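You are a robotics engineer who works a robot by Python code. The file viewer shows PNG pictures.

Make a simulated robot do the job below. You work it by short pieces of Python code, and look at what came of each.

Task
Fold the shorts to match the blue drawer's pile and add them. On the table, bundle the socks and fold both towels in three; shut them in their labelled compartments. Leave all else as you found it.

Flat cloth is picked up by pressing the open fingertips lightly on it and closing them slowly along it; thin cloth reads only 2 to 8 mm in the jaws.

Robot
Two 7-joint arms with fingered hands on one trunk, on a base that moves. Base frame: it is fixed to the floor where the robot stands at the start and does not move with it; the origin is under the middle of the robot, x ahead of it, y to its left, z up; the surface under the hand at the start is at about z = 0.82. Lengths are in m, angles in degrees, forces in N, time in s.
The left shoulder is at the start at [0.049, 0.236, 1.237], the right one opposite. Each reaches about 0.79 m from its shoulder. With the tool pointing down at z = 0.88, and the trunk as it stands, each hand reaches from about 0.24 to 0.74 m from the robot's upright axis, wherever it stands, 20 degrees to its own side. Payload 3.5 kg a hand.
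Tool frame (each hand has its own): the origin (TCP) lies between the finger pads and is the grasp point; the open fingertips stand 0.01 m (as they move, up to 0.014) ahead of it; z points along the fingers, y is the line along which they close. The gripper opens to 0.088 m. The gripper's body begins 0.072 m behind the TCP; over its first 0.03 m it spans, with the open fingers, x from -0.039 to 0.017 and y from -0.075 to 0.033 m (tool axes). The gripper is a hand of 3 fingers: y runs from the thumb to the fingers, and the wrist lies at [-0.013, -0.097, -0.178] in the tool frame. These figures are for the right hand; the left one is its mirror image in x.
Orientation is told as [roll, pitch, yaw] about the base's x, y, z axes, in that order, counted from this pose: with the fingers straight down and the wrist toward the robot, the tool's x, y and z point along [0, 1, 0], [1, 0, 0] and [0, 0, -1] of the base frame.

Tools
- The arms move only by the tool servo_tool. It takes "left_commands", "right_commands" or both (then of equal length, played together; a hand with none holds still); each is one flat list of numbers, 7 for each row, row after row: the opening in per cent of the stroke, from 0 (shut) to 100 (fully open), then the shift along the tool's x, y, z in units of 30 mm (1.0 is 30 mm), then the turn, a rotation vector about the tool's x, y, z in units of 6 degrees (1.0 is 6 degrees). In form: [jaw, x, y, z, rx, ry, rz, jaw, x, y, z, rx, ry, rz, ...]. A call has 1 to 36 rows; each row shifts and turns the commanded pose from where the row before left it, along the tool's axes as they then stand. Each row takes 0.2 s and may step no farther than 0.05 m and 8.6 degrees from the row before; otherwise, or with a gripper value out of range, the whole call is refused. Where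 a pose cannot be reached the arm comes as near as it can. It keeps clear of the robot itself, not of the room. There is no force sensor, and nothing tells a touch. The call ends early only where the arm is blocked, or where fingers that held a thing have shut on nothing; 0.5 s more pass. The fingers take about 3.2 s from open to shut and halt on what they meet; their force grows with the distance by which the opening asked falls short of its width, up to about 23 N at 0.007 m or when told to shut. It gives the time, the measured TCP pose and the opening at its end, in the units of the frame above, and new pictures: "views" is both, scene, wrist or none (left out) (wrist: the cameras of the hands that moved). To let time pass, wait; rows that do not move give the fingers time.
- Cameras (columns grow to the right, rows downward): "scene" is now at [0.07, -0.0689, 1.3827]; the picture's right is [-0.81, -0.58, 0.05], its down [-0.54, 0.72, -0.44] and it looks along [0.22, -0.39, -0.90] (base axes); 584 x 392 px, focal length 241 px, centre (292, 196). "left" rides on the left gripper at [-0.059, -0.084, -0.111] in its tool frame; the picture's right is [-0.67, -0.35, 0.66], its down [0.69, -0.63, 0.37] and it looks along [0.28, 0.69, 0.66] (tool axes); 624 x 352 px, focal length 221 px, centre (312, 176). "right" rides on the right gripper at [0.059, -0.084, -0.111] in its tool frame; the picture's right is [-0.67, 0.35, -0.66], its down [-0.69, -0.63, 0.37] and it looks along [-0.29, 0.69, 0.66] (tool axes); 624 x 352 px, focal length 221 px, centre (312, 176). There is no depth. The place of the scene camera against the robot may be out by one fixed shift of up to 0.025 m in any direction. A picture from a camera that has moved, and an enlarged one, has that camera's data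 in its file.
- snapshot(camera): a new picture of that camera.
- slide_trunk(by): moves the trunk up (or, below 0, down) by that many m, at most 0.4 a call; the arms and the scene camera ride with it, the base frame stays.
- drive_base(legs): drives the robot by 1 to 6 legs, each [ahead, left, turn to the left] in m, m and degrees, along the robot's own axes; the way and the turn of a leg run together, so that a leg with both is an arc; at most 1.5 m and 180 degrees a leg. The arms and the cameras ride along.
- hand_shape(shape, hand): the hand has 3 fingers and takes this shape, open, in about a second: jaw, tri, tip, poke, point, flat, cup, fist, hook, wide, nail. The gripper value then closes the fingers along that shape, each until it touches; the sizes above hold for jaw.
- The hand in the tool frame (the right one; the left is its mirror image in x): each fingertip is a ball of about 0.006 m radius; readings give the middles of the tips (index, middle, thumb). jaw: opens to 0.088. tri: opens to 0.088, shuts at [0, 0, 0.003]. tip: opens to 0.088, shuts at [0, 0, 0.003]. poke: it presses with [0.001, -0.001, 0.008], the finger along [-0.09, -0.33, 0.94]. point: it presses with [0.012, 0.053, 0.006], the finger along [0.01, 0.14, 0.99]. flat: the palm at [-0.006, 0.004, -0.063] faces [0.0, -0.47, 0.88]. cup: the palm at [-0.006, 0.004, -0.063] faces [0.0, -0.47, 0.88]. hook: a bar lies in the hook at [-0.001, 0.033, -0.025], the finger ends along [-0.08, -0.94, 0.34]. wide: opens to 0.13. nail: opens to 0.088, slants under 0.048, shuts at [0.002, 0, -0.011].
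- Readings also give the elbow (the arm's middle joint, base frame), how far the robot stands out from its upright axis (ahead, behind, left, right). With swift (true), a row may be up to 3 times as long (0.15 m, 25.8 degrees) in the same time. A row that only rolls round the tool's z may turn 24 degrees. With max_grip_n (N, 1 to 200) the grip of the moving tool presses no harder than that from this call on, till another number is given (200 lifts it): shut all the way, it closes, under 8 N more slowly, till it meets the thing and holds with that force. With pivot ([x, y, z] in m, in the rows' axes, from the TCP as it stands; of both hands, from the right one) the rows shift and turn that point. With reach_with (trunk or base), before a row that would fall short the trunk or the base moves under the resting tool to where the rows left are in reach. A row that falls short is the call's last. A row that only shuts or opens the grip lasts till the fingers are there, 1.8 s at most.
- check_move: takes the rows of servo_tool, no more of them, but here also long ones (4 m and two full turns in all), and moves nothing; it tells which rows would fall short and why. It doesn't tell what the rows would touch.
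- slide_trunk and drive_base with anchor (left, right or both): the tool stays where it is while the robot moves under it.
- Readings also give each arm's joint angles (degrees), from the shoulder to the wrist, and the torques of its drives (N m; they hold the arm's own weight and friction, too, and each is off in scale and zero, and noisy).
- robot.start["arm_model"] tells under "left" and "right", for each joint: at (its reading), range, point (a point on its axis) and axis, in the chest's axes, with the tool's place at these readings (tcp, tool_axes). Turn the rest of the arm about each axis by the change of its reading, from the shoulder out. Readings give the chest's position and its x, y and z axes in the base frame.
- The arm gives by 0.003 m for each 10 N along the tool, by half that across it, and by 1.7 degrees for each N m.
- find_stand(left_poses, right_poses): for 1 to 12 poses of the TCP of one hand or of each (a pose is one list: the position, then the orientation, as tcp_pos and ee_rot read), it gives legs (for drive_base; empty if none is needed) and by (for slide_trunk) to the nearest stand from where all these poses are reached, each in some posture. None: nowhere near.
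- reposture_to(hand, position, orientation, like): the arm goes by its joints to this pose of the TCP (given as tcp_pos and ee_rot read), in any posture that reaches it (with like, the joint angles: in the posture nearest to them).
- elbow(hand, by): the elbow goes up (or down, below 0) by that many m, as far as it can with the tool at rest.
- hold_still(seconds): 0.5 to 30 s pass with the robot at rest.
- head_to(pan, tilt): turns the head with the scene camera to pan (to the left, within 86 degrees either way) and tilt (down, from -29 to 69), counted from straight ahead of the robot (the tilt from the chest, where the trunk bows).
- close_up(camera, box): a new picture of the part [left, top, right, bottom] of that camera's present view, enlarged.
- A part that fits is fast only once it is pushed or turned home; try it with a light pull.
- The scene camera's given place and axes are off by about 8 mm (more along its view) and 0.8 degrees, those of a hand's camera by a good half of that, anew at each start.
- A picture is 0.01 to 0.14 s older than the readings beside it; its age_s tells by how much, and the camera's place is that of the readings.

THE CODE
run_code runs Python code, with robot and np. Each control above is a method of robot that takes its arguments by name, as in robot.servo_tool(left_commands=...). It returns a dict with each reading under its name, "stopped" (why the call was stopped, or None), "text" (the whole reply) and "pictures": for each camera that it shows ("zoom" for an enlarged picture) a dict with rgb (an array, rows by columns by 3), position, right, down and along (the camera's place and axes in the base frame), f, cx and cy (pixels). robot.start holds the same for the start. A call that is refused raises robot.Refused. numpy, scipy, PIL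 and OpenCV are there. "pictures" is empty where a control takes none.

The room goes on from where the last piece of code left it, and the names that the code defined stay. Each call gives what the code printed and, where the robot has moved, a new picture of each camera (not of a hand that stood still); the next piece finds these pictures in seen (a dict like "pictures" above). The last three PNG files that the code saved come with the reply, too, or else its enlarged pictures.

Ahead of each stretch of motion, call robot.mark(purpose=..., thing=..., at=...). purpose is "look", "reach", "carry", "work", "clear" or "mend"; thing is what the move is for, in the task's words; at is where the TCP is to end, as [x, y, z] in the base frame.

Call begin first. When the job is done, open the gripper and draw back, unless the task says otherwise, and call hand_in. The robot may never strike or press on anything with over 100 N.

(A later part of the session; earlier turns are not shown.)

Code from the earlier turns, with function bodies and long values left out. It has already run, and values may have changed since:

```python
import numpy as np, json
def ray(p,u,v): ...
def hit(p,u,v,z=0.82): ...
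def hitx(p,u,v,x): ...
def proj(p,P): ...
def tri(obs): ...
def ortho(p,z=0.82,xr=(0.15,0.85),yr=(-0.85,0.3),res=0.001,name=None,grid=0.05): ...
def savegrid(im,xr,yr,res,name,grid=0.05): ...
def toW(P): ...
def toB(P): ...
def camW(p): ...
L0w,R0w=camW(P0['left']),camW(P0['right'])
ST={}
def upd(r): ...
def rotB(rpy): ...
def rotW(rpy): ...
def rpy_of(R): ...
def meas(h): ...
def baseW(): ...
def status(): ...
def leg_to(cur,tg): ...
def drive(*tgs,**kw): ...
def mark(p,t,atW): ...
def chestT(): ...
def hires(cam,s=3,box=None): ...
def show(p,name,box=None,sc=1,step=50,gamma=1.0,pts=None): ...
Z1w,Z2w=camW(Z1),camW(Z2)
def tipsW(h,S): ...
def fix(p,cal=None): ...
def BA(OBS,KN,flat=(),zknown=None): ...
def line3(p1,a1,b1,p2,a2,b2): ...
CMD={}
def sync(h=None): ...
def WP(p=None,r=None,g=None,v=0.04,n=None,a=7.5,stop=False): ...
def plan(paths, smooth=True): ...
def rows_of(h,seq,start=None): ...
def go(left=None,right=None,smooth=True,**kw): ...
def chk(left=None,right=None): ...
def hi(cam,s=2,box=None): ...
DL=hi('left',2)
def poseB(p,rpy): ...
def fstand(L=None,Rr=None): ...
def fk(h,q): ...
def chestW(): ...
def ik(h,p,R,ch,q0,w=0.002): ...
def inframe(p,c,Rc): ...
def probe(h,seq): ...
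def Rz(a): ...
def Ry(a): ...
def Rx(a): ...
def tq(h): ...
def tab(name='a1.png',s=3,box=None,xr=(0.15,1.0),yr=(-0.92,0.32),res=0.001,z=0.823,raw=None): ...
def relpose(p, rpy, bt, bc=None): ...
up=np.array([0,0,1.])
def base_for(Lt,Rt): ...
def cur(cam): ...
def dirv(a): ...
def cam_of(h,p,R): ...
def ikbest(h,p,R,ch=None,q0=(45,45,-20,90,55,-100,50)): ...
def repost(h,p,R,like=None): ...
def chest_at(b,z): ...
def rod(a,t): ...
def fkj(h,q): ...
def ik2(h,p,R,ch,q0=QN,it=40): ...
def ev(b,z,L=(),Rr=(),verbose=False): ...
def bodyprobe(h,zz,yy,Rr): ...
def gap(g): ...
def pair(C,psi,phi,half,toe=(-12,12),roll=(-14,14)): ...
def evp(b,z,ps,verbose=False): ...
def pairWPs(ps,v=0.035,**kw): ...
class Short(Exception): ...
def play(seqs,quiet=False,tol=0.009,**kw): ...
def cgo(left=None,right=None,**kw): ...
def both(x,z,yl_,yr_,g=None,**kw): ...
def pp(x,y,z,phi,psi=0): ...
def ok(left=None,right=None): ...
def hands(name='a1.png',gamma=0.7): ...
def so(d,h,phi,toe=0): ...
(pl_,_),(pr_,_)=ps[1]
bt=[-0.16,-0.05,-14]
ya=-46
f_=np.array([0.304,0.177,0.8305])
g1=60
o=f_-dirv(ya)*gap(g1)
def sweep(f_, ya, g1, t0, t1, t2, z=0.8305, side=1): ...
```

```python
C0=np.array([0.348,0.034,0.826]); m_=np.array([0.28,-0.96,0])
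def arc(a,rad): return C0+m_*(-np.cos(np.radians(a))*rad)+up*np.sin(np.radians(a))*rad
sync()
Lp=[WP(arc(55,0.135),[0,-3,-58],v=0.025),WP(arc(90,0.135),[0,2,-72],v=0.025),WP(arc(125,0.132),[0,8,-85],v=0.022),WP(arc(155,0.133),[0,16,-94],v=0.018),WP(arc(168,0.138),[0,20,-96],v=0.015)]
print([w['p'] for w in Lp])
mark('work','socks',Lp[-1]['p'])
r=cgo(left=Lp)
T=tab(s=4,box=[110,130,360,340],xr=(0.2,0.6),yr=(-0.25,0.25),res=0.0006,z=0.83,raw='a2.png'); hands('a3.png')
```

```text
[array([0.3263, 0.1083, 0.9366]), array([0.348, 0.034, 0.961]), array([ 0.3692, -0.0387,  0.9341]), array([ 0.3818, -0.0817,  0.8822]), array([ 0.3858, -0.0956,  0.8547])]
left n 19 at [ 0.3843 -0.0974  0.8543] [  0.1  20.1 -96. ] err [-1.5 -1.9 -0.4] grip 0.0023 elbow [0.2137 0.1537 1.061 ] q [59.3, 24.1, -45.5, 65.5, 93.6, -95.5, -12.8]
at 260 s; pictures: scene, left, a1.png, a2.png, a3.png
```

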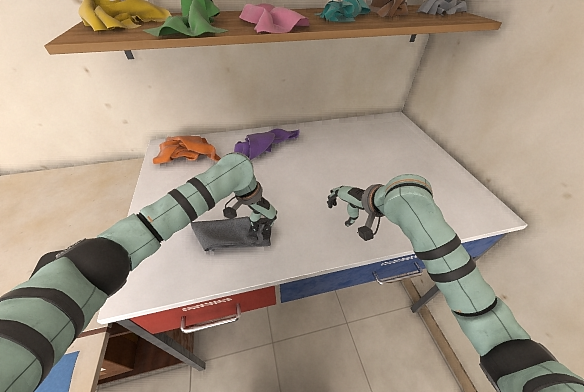

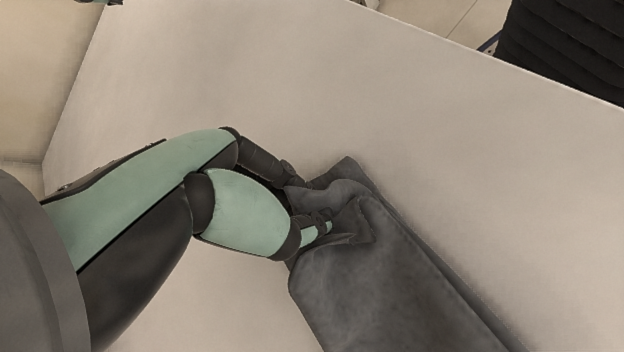

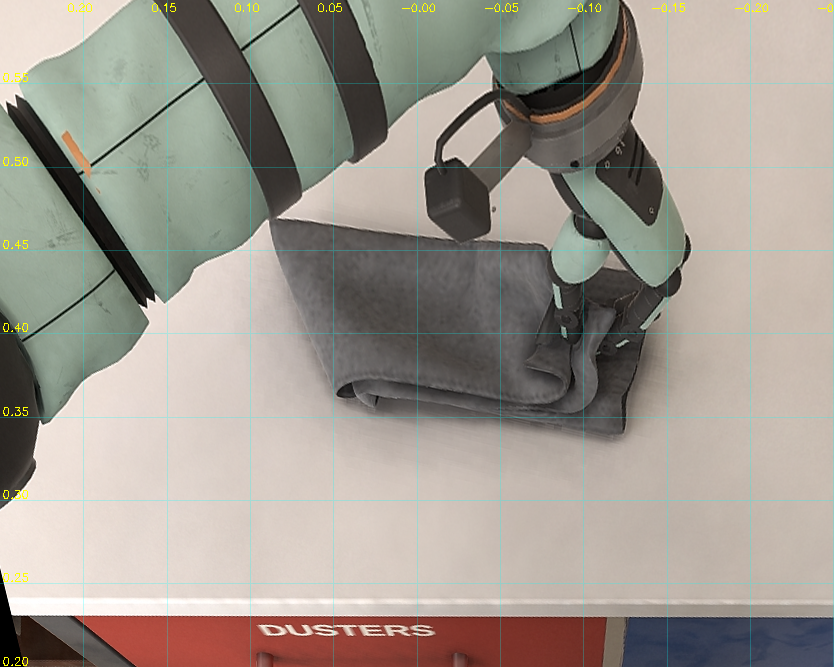

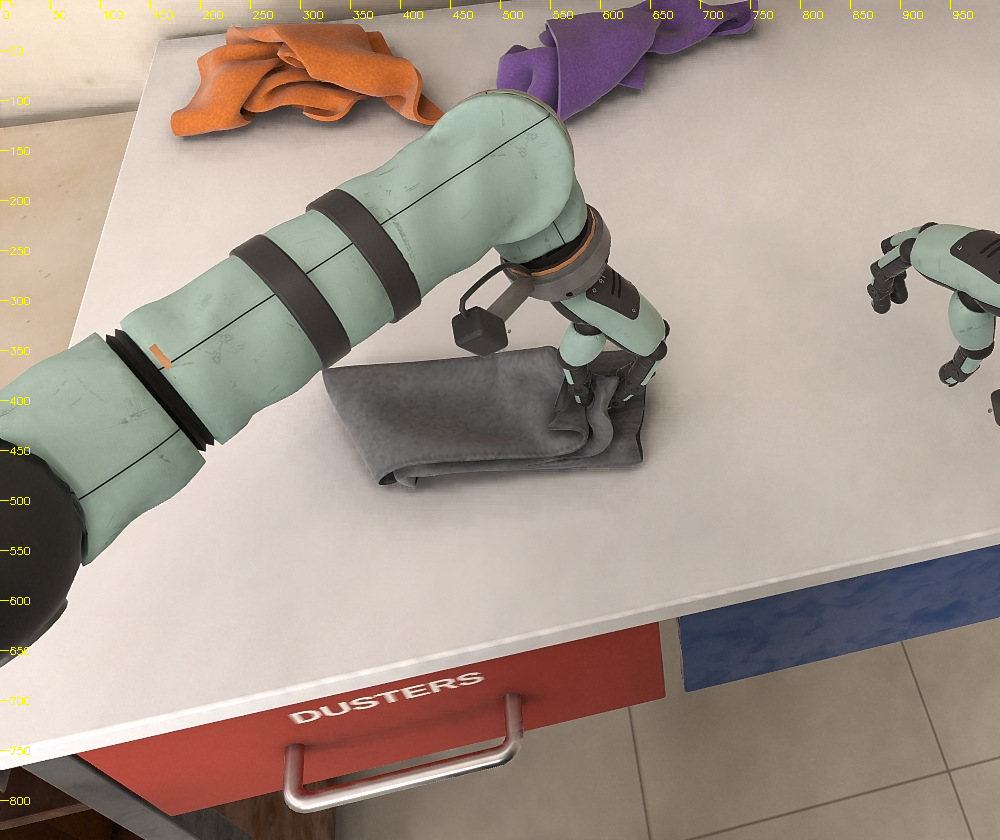

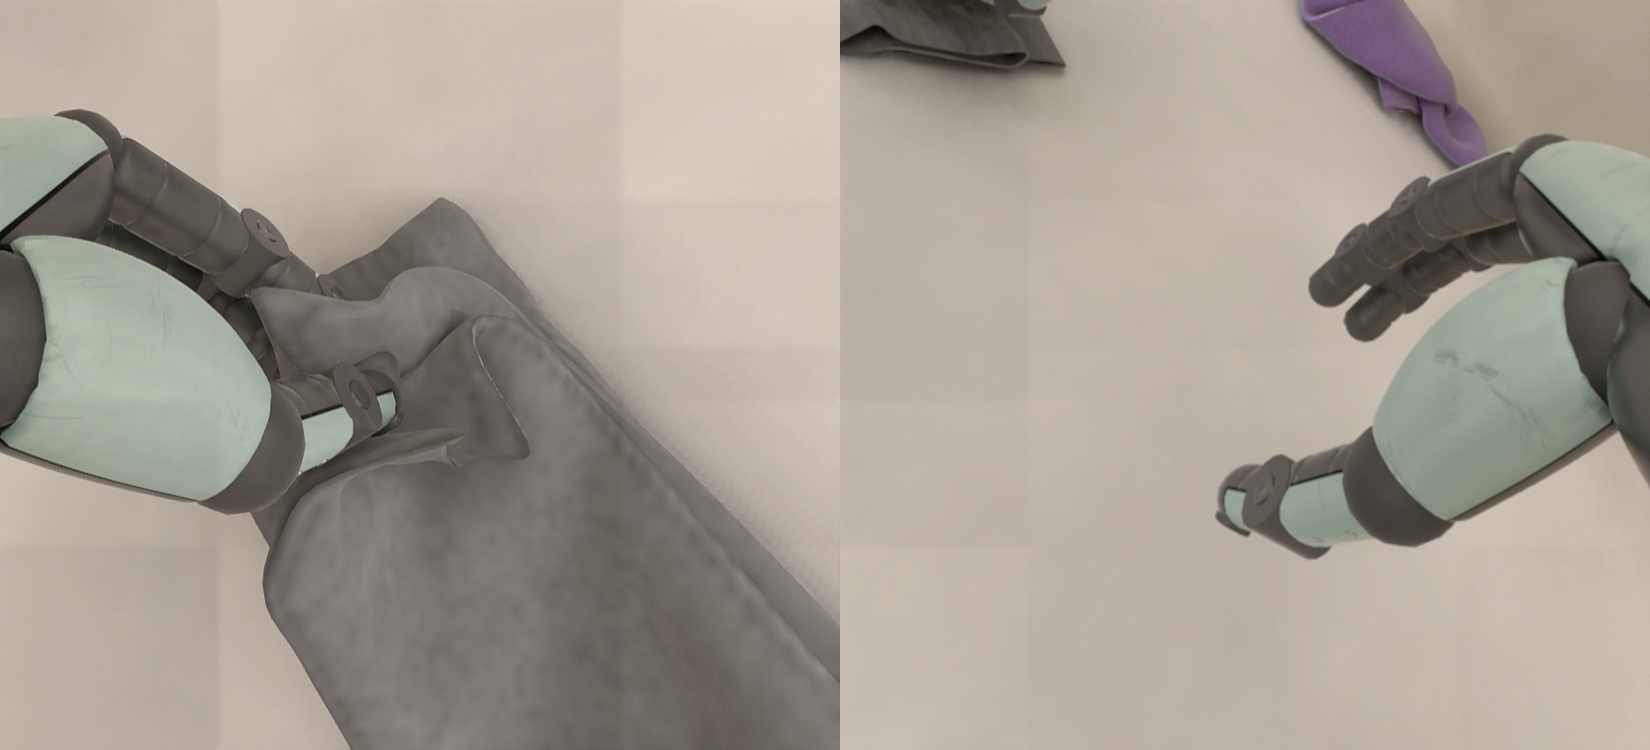

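```python
sync(); p=CMD['left'][0]; dl=dirv(-96)
mark('clear','socks',[0.41,0.052,0.885])
r=cgo(left=[WP(p+dl*0.010+up*0.002,g=28,n=5,stop=True),WP(p+dl*0.05+up*0.006,v=0.012),WP(p+dl*0.05+up*0.05,[0,10,-96],45,v=0.025),WP([0.405,0.01,0.91],[0,-3,-96],66),WP([0.41,0.052,0.885],[0,-7,-96],v=0.025)])
T=tab(s=4,box=[110,130,360,340],xr=(0.2,0.6),yr=(-0.25,0.25),res=0.0006,z=0.83,raw='a2.png'); Lh=fix(hi('left',2)); show(Lh,'a3.png',gamma=0.7)
```

```text
left n 17 at [0.4106 0.0529 0.8853] [  0.2  -6.9 -96. ] err [0.6 0.9 0.3] grip 0.0567 elbow [0.1705 0.287  1.041 ] q [40.9, 43.0, -22.0, 72.0, 119.4, -94.2, -41.1]
at 264 s; pictures: scene, left, a1.png, a2.png, a3.png
```

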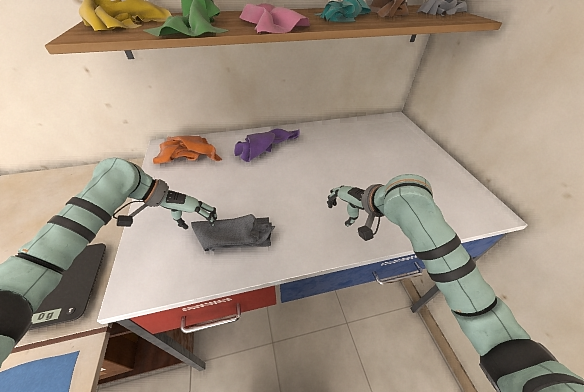

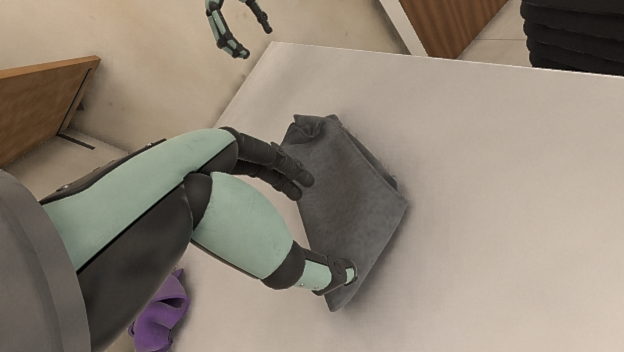

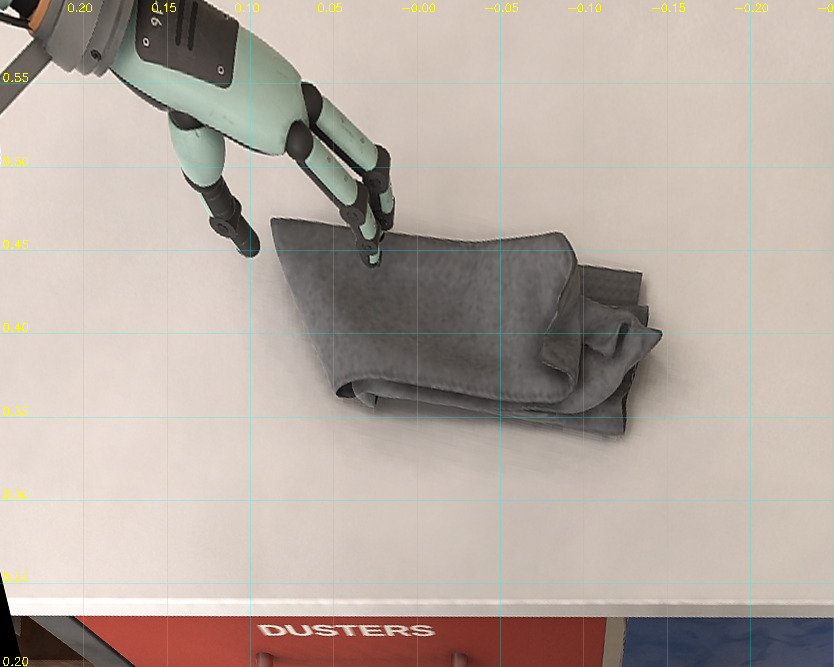

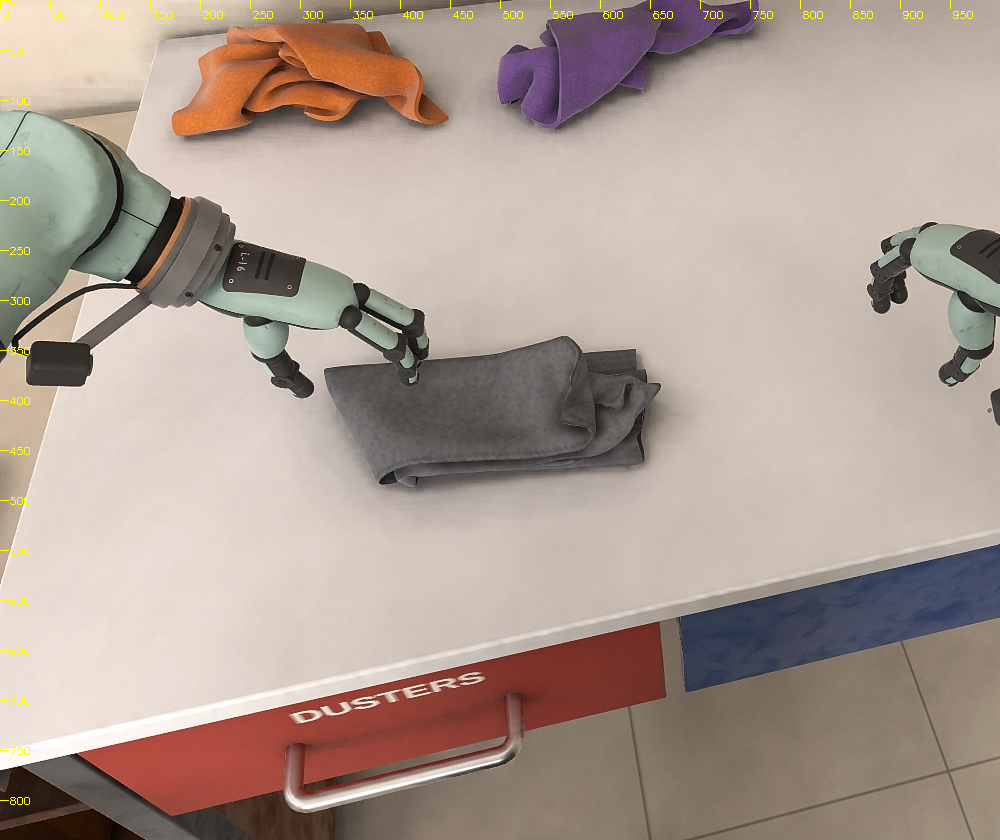

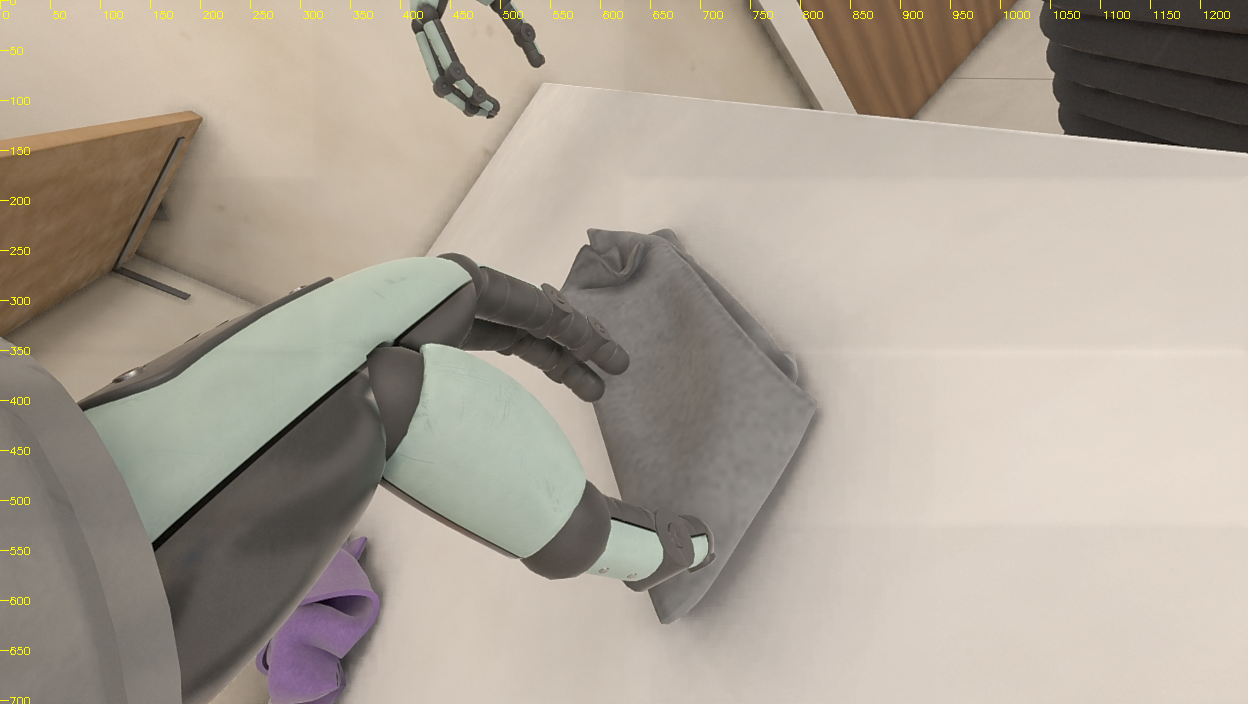

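```python
ya=-96; f_=np.array([0.409,0.019,0.8315]); g1=66; o=f_-dirv(ya)*gap(g1)
mark('reach','socks',o)
r=cgo(left=[WP(o+up*0.02,[0,-7,ya],g1,v=0.02),WP(o,v=0.008,stop=True)]); tq('left')
mark('work','socks',[0.406,0.0,0.875])
r=go(left=sweep(f_,ya,g1,-7,-14,-16,z=0.832),smooth=False)
r=go(left=[WP([0.408,0.012,0.868],[0,-6,ya],v=0.015)]); tq('left')
A=fix(hi('scene',6,[170,180,290,270]));show(A,'a2.png',sc=1.5,gamma=0.8); hands('a3.png')
```

```text
left n 5 at [0.4138 0.0548 0.8341] [  0.3  -6.9 -96.1] err [1.1 0.4 2.6] grip 0.0563 elbow [0.1664 0.2682 1.025 ] q [40.0, 38.3, -21.8, 63.0, 115.8, -91.6, -50.4]
left tips [[-0.0043, 0.035, 0.0029], [0.0098, 0.0344, 0.0034], [0.0, -0.0352, 0.0015]] tq [9.91, 4.47, 2.46, 1.81, -0.22, -0.04, 0.01] tipsW z [np.float64(0.8354), np.float64(0.8349), np.float64(0.8284)]
left n 17 at [0.4113 0.0287 0.8338] [  0.3 -16.1 -96.3] err [1.4 0.7 1.8] grip 0.0107 elbow [0.1641 0.2541 1.014 ] q [39.4, 34.6, -18.4, 59.0, 121.0, -91.2, -56.2]
left n 3 at [0.4084 0.0121 0.8684] [ -0.1  -6.  -96.1] err [0.4 0.1 0.4] grip 0.0078 elbow [0.1768 0.2607 1.033 ] q [43.0, 38.1, -24.8, 70.2, 114.0, -90.9, -40.2]
left tips [[-0.0049, 0.0088, 0.0034], [0.0094, 0.011, 0.0031], [0.0011, -0.0047, 0.0013]] tq [13.38, 4.38, 5.96, 2.51, 0.46, 0.18, 0.03] tipsW z [np.float64(0.8659), np.float64(0.8665), np.float64(0.8666)]
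at 271 s; pictures: scene, left, a2.png, a3.png
```

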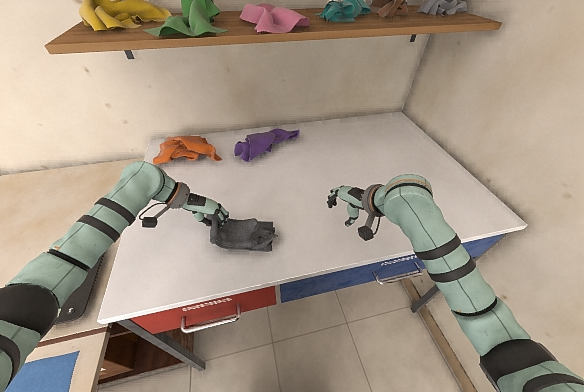

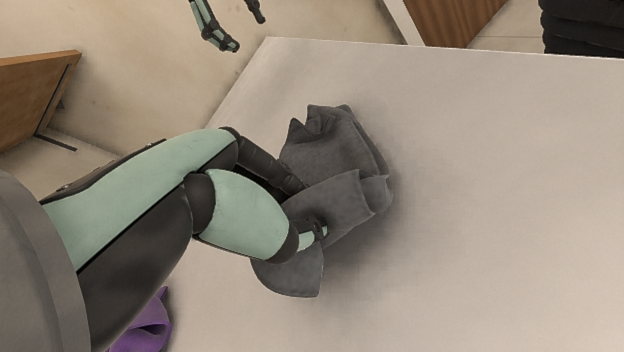

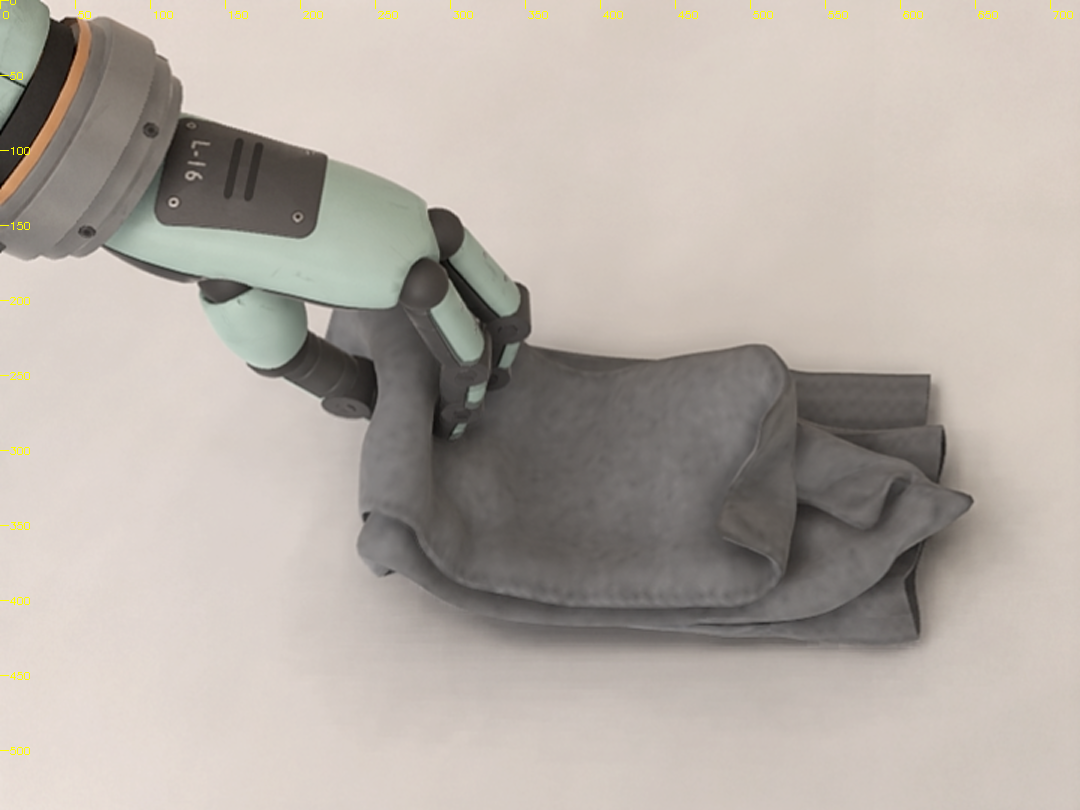

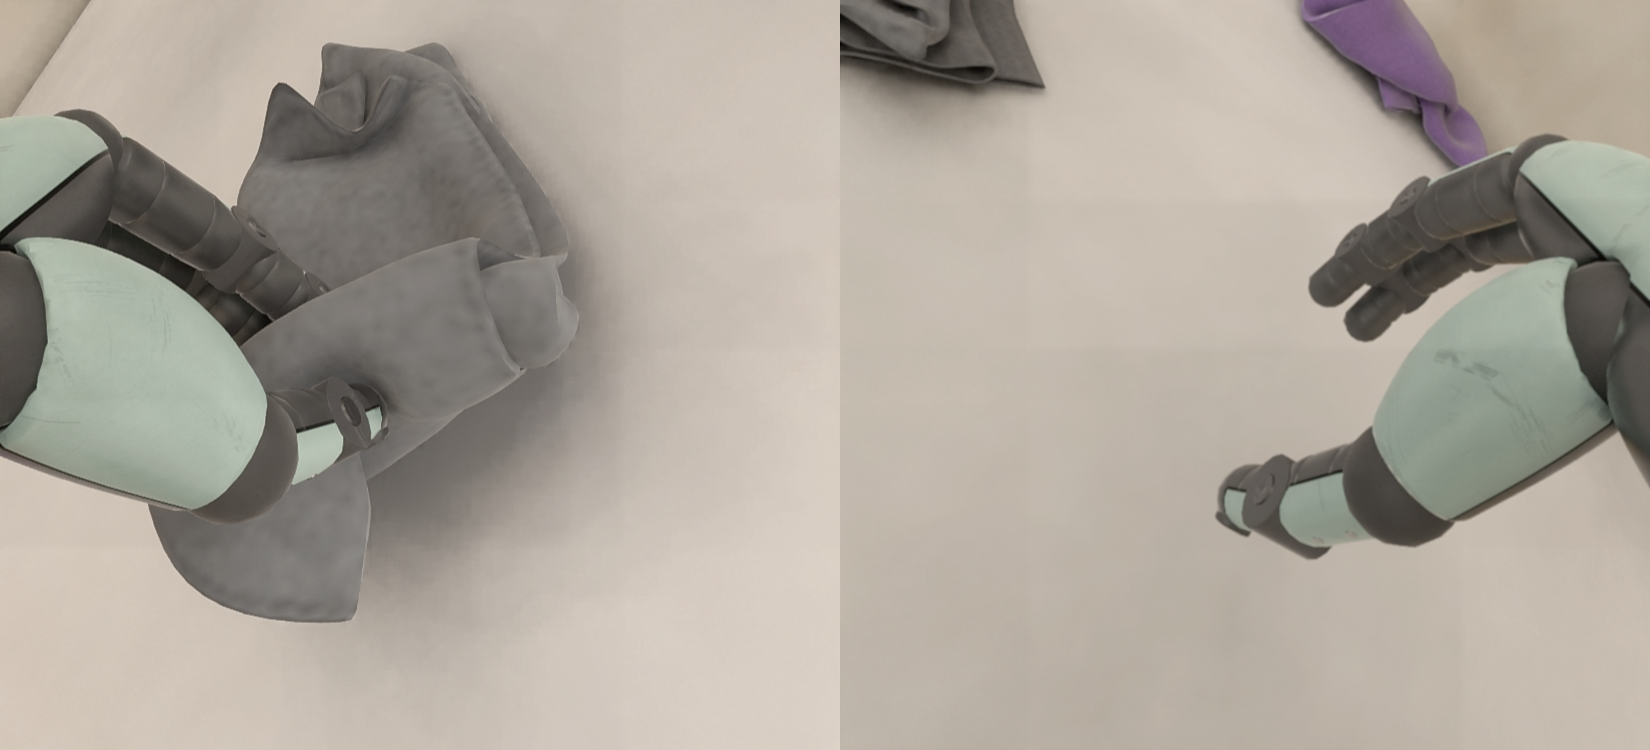

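```python
Lp=[WP([0.404,-0.025,0.897],[0,8,ya],v=0.014),WP([0.399,-0.068,0.893],[0,26,ya],v=0.014),WP([0.396,-0.096,0.868],[0,44,ya],v=0.012)]
print(ev(baseW(),1.203,[(w['p'],w['r']) for w in Lp],[],True))
mark('work','socks',Lp[-1]['p'])
r=cgo(left=Lp)
A=fix(hi('scene',6,[190,180,310,270]));show(A,'a2.png',sc=1.5,gamma=0.8); hands('a3.png')
```

```text
left [  48.   27.  -19.   73.   99. -110.  -20.] 50.5 elbow [0.1885 0.1984 1.0285]
left [  58.   19.  -29.   65.   89. -118.   -8.] 42.5 elbow [0.2062 0.1351 1.0526]
left [  67.    6.  -32.   42.   73. -119.   -8.] 19.7 elbow [0.1975 0.0495 1.0771]
19.725341270984593
left n 12 at [ 0.3963 -0.0958  0.8678] [ -0.1  44.3 -96.5] err [ 0.3  0.2 -0.2] grip 0.0073 elbow [0.2183 0.0699 1.103 ] q [72.4, 12.5, -55.8, 44.6, 92.7, -110.5, -4.9]
at 275 s; pictures: scene, left, a2.png, a3.png
```

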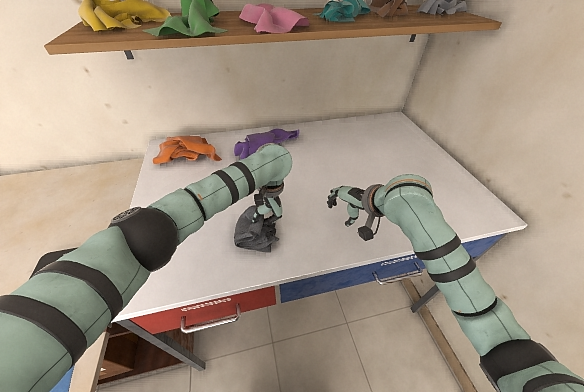

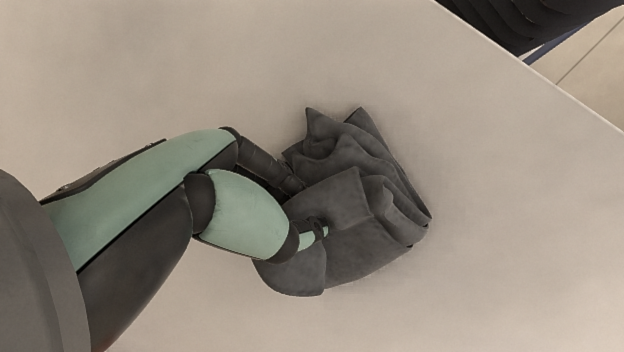

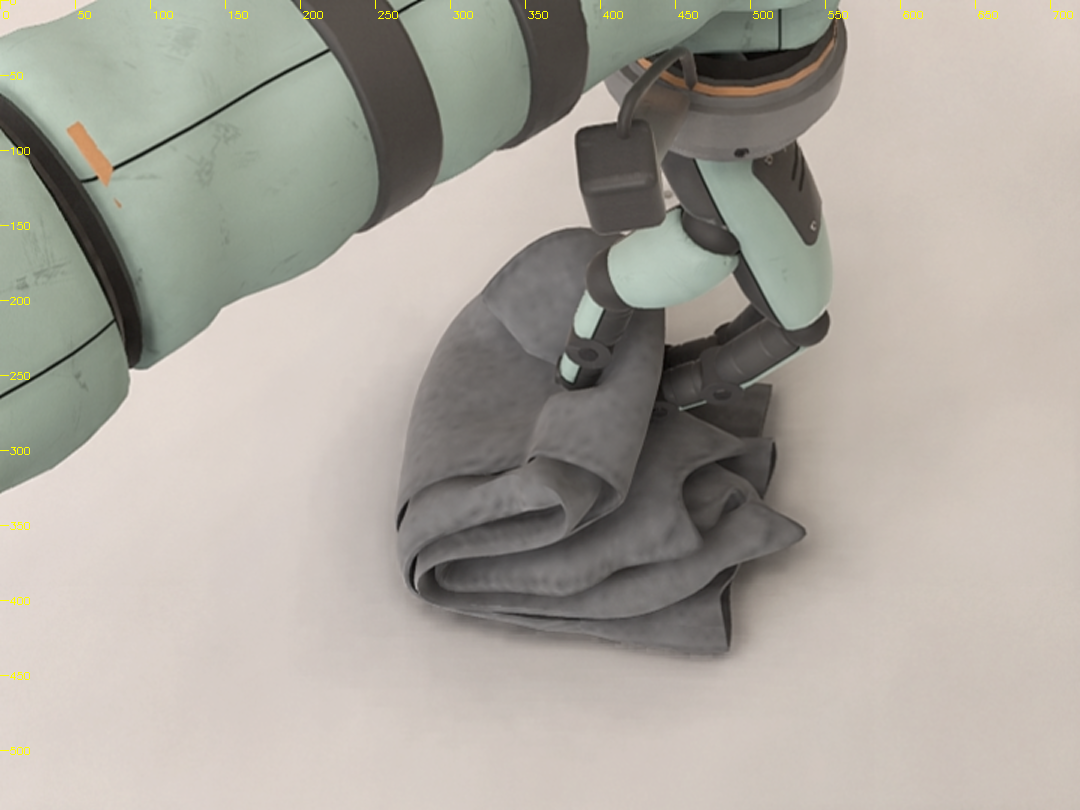

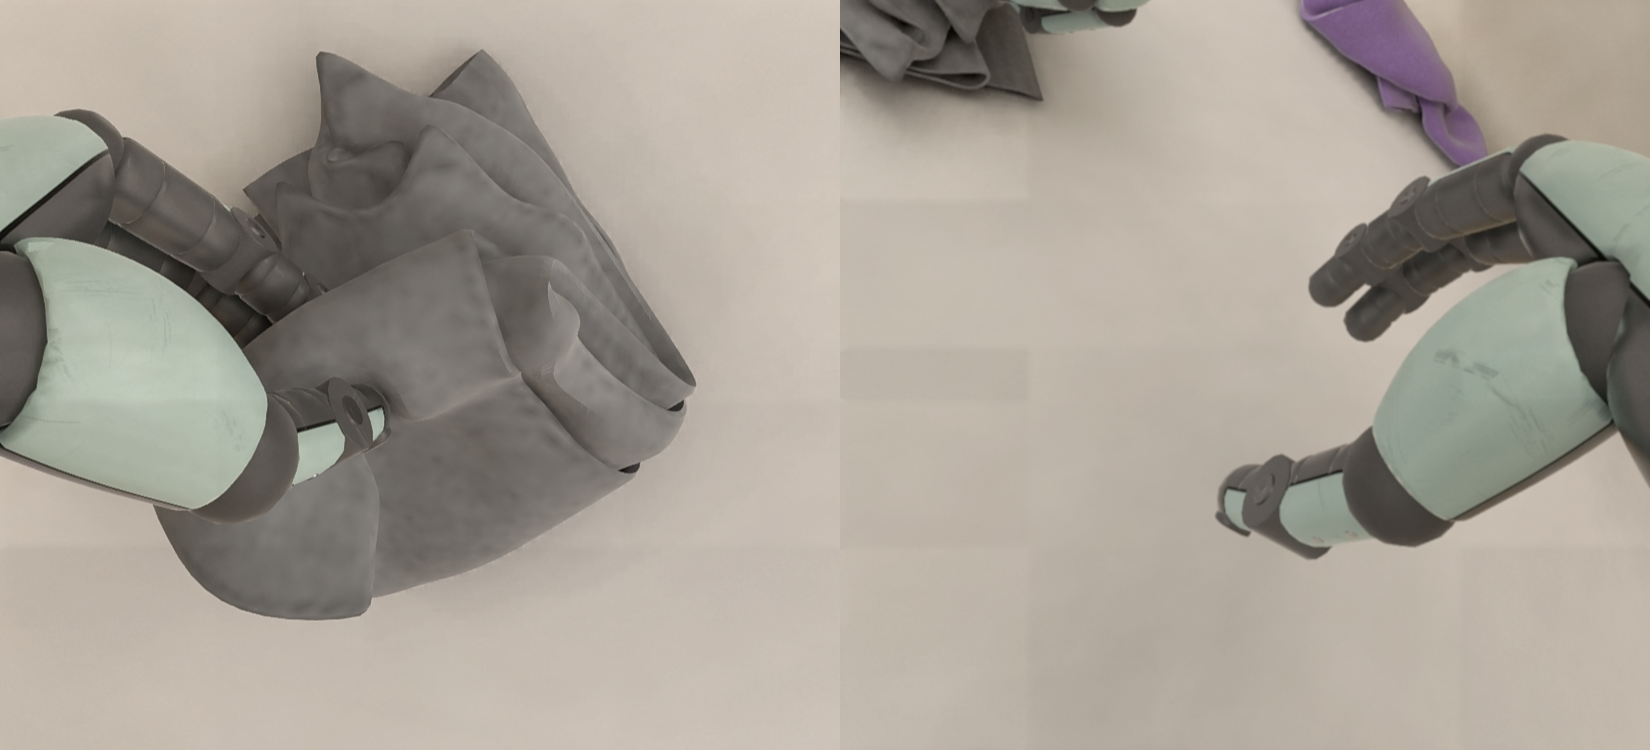

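```python
Lp=[WP([0.394,-0.112,0.864],[0,36,ya],v=0.01,stop=True),WP([0.394,-0.116,0.866],g=26,n=4,stop=True),WP([0.391,-0.15,0.882],[0,22,ya],v=0.012),WP([0.39,-0.14,0.93],[0,8,-85],45,v=0.025),WP([0.42,0.06,0.96],[0,-5,-35],60)]
mark('clear','socks',Lp[-1]['p'])
r=cgo(left=Lp)
A=fix(hi('scene',6,[190,180,310,270]));show(A,'a2.png',sc=1.5,gamma=0.8); ortho(A,z=0.835,xr=(0.3,0.52),yr=(-0.22,0.04),res=0.0004,name='a1.png')
```

```text
left n 20 at [0.4205 0.0604 0.96  ] [ -0.1  -5.2 -35.3] err [0.5 0.4 0. ] grip 0.0521 elbow [0.1458 0.3424 1.063 ] q [35.0, 54.3, -23.3, 106.7, 73.1, -77.9, 40.7]
at 280 s; pictures: scene, left, a2.png, a1.png
```

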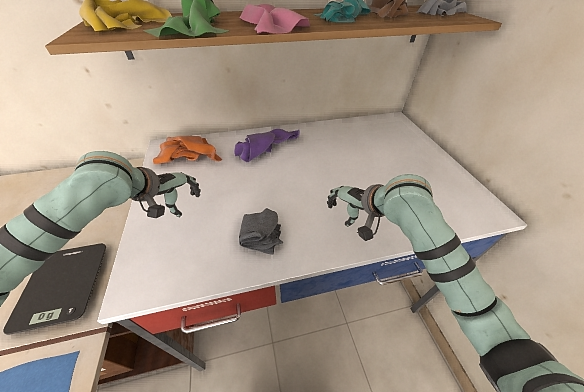

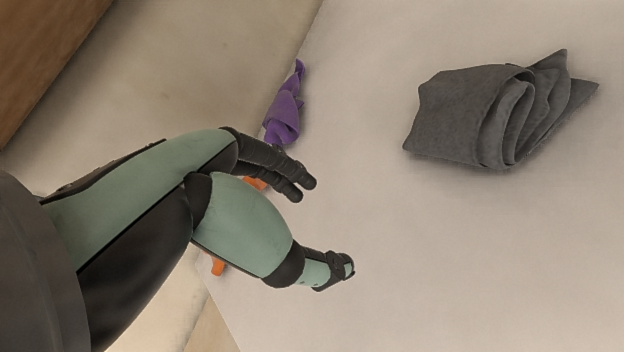

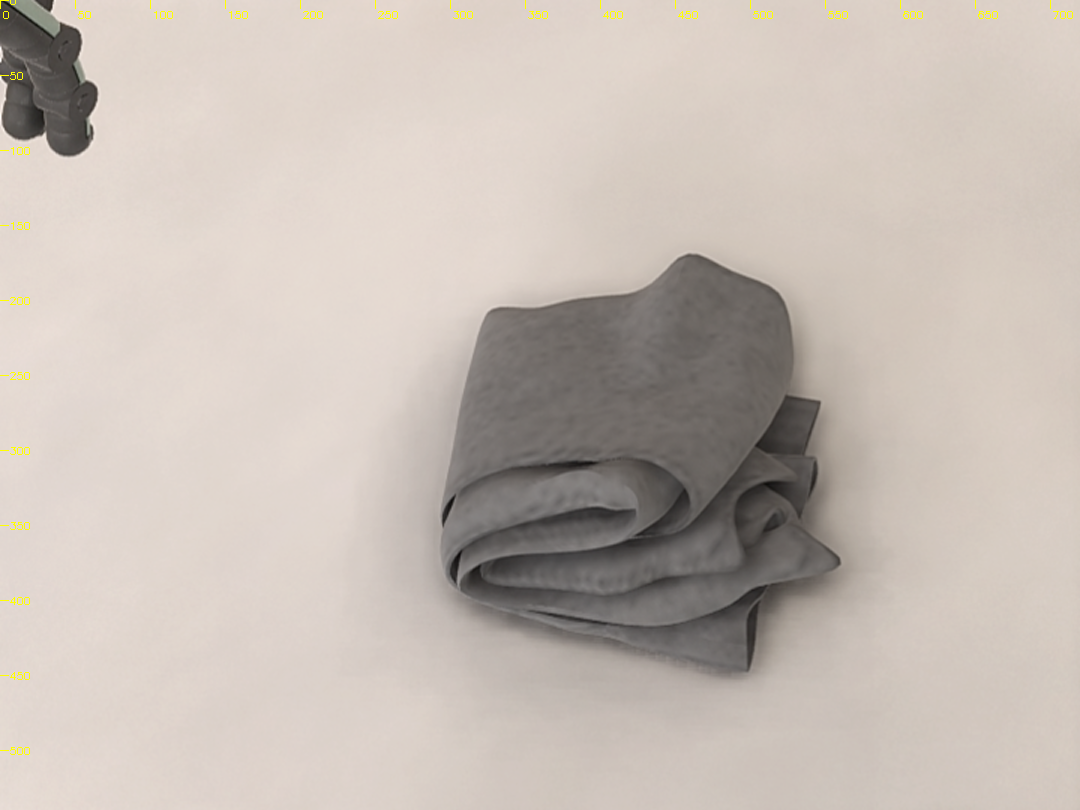

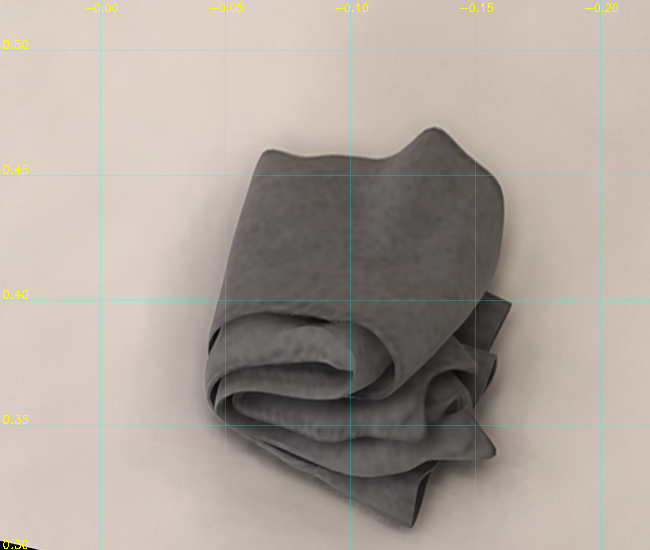

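```python
TP1=fix(hi('scene',6,[225,115,310,172])); TO1=fix(hi('scene',6,[143,122,228,179]))
show(TP1,'a1.png',sc=2.6,gamma=0.7); show(TO1,'a2.png',sc=2.6,gamma=0.85)
TPL=fix(hi('left',6,[245,50,325,155])); show(TPL,'a3.png',sc=1.6,gamma=0.6)
```

```text
at 280 s; pictures: a1.png, a2.png, a3.png
```

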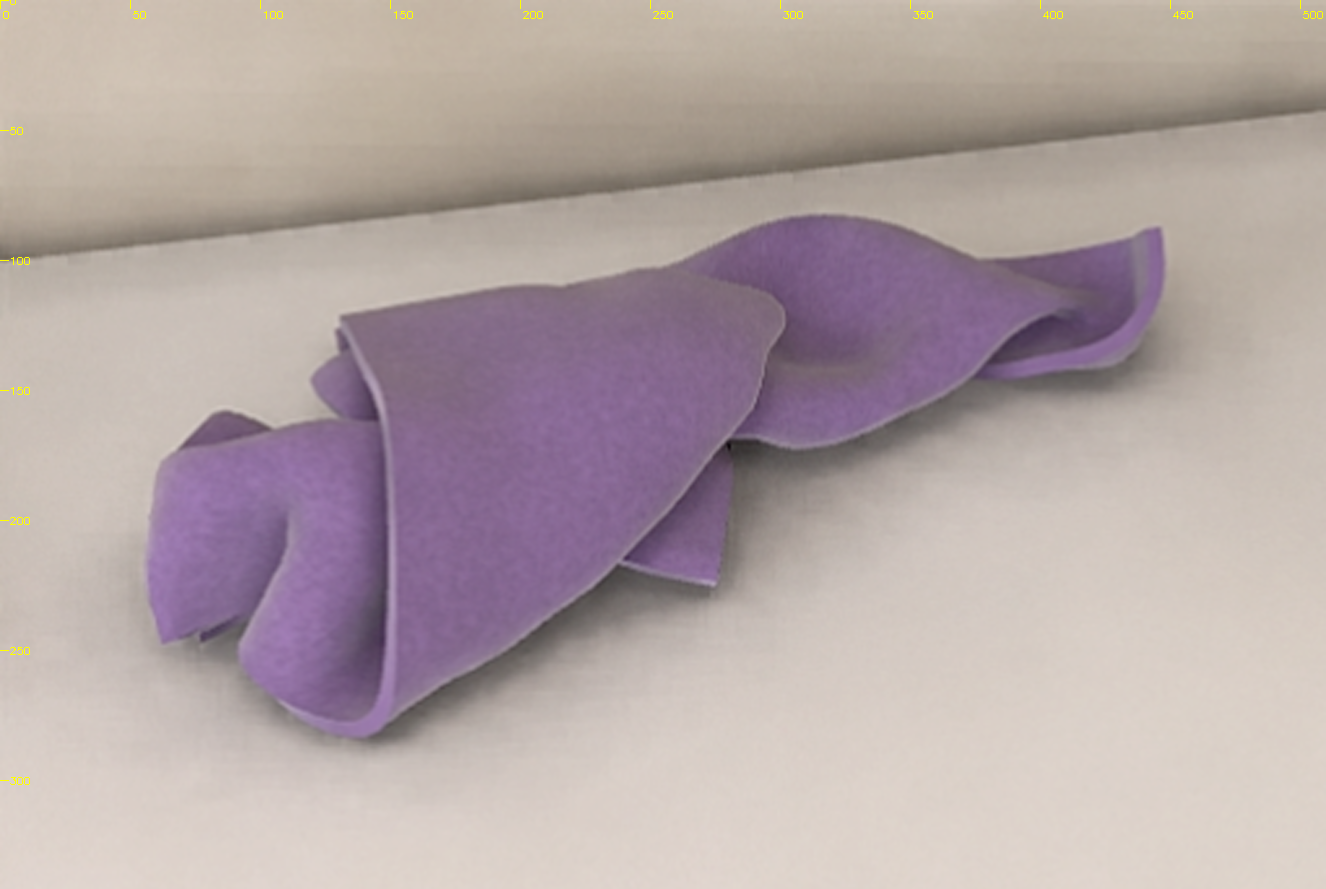

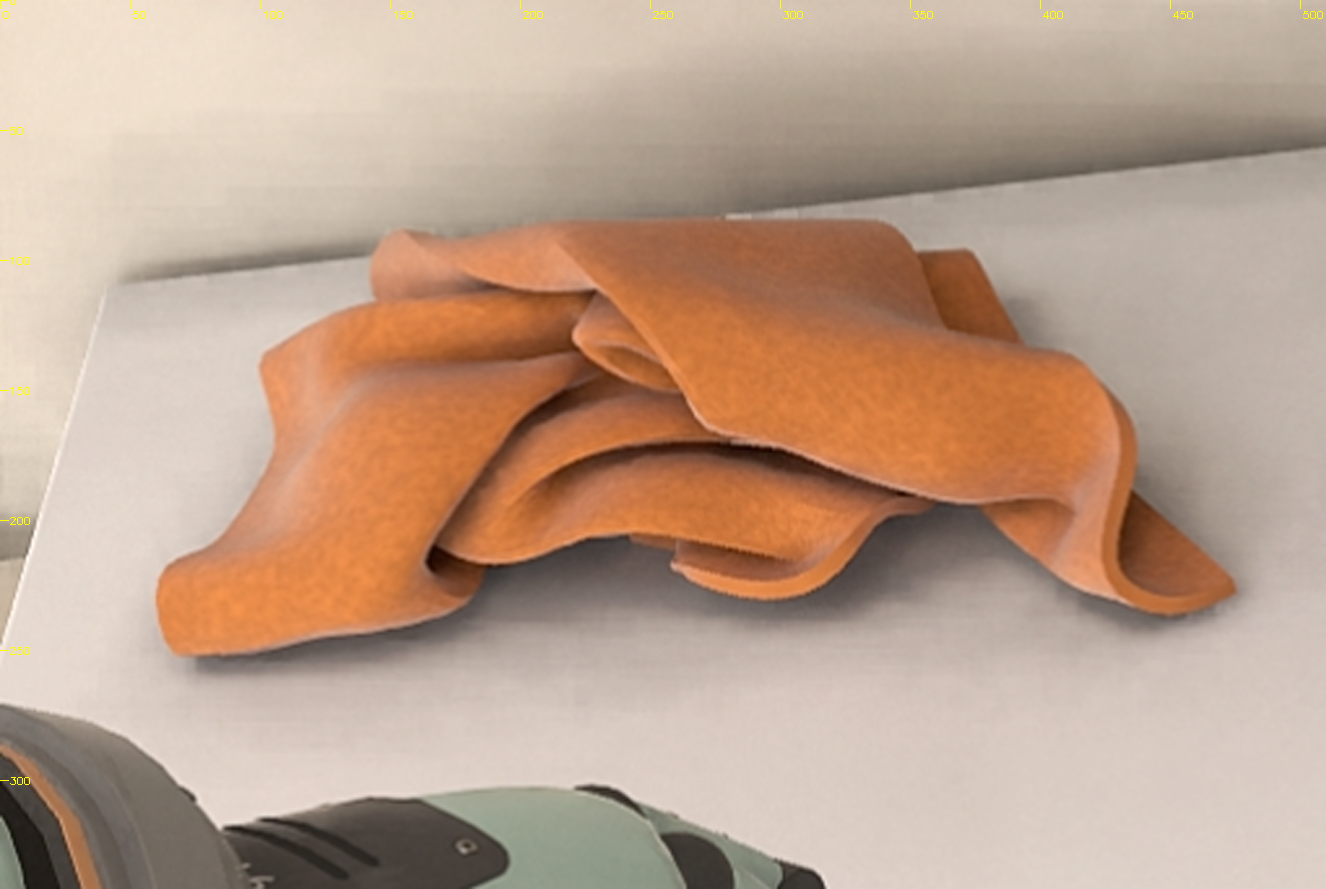

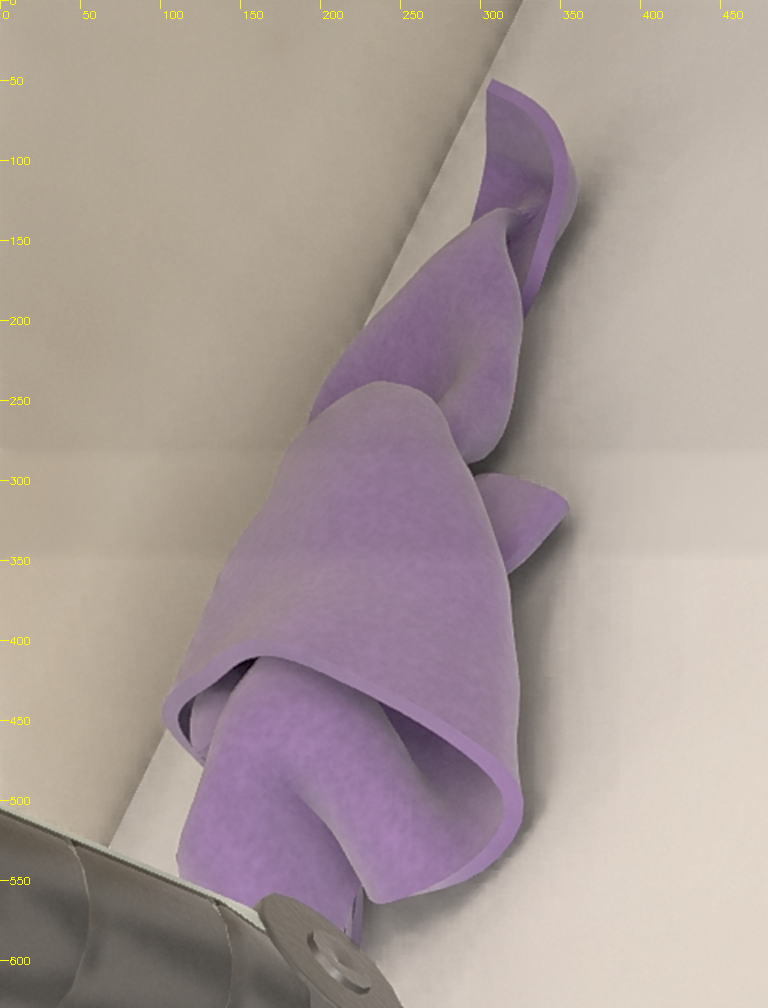

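```python
print('C1',tri([(TP1,445,88),(TPL,307,52)]))
print('C2',tri([(TP1,275,224),(TPL,355,317)]))
Z1f=fix(Z1w)
print('C1 3v',tri([(TP1,445,88),(TPL,307,52),(Z1f,541,161)]))
print('orange',tri([(TO1,475,227),(Z1f,254,177),(fix(L0w),450,116)]))
def epi(p1,pts,p2,a,b):
    # points of p1 lying on the line a-b of p2
    n2=np.cross(ray(p2,*a),ray(p2,*b)); return [p1['position']+ray(p1,*q)*((p2['position']-p1['position'])@n2)/(ray(p1,*q)@n2) for q in pts]
print('far edge',epi(TP1,[(400,97)],TPL,(303,60),(296,135)))
print('near edge',epi(TP1,[(443,120),(425,137),(385,142)],TPL,(335,70),(350,100)),epi(TP1,[(425,137),(385,142)],TPL,(350,110),(332,185)))
DLf=fix(DL); print('base wheel',hit(DLf,1120,652,0.03)-[-0.3441,-0.1388,0],hit(DLf,1168,620,0.15)-[-0.3441,-0.1388,0])
```

```text
C1 (array([ 0.8366, -0.3318,  0.8612]), [array([-0., -0.]), array([-0.1, -0.1])])
C2 (array([ 0.7582, -0.1977,  0.825 ]), [array([0. , 0.1]), array([-0.3, -0. ])])
C1 3v (array([ 0.8362, -0.3315,  0.8613]), [array([-0.3,  0.2]), array([-0. ,  0.1]), array([ 0.3, -0.1])])
orange (array([ 0.7608, -0.0082,  0.8166]), [array([-1.9,  3. ]), array([-0.1, -1. ]), array([ 0.8, -0.9])])
far edge [array([ 0.9694, -0.3327,  0.7745])]
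near edge [array([ 0.8359, -0.331 ,  0.8366]), array([ 0.8169, -0.3132,  0.8374]), array([ 0.7487, -0.2691,  0.8833])] [array([ 0.8011, -0.309 ,  0.848 ]), array([ 0.8466, -0.2919,  0.8175])]
base wheel [0.213  0.1918 0.03  ] [0.2283 0.1244 0.15  ]
at 280 s; pictures: none, as the robot has not moved
```

```python
gP=np.array([0.841,-0.321,0.850]); yP=-27; RP=rotW([0,-22,yP]); preP=gP-RP[:,2]*0.07
bt=[0.01,-0.14,12]; zc=1.06
print(ev(bt,zc,[],[(gP,RP),(preP,RP)],True))
sync(); dz=ST['chest position'][2]-zc
qr,Qr=relpose([0.70,-0.29,0.92],RP,bt); ql,Ql=relpose([0.58,0.10,0.96],[0,-10,-25],bt); print(qr,ql,dz)
mark('reach','purple towel',preP)
r=cgo(right=[WP(qr,Qr,45)],left=[WP(ql,Ql,60)])
r=upd(robot.slide_trunk(by=-0.14,anchor='both')); status()
```

```text
right [ 70.  34. -23.  56.  20. -82.  85.] 34.5 elbow [ 0.4395 -0.3848  0.9395]
right [ 71.  34. -18.  69.  26. -98.  85.] 46.5 elbow [ 0.4412 -0.3885  0.9449]
34.484100671833566
[ 0.3924 -0.4985  0.92  ] [ 0.4569 -0.0956  0.96  ] 0.14329999999999998
left n 10 at [ 0.457  -0.0956  0.9597] [  0.1  -9.7 -51. ] err [ 0.1  0.  -0.3] grip 0.0521 elbow [0.2034 0.2245 1.056 ] q [51.9, 34.9, -32.9, 85.7, 70.8, -70.4, 23.5]
right n 10 at [ 0.3927 -0.4984  0.919 ] [  0.1 -21.8 -53.2] err [ 0.3  0.1 -1. ] grip 0.0401 elbow [ 0.0086 -0.3753  0.974 ] q [39.3, 11.3, -4.6, 79.5, -4.8, -87.2, 77.3]
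t 285.5 stopped None baseW [ -0.1605  -0.0592 -14.2   ] chestW [-0.1072 -0.0672  1.0541] trunk [-0.139, 0.316] out [0.68, 0.26, 0.46, 0.34]
left [ 0.4576 -0.0951  0.9613] [  0.1  -9.7 -51. ] grip 0.0521 elbow [0.2827 0.2341 0.972 ] q [72.1, 47.3, -26.1, 103.5, 89.1, -94.5, 46.3]
right [ 0.3927 -0.4982  0.921 ] [  0.1 -21.8 -53.2] grip 0.0401 elbow [ 0.095  -0.3649  0.838 ] q [56.3, 8.3, 8.1, 104.6, 6.4, -117.3, 66.1]
at 285 s; pictures: scene, right, left
```

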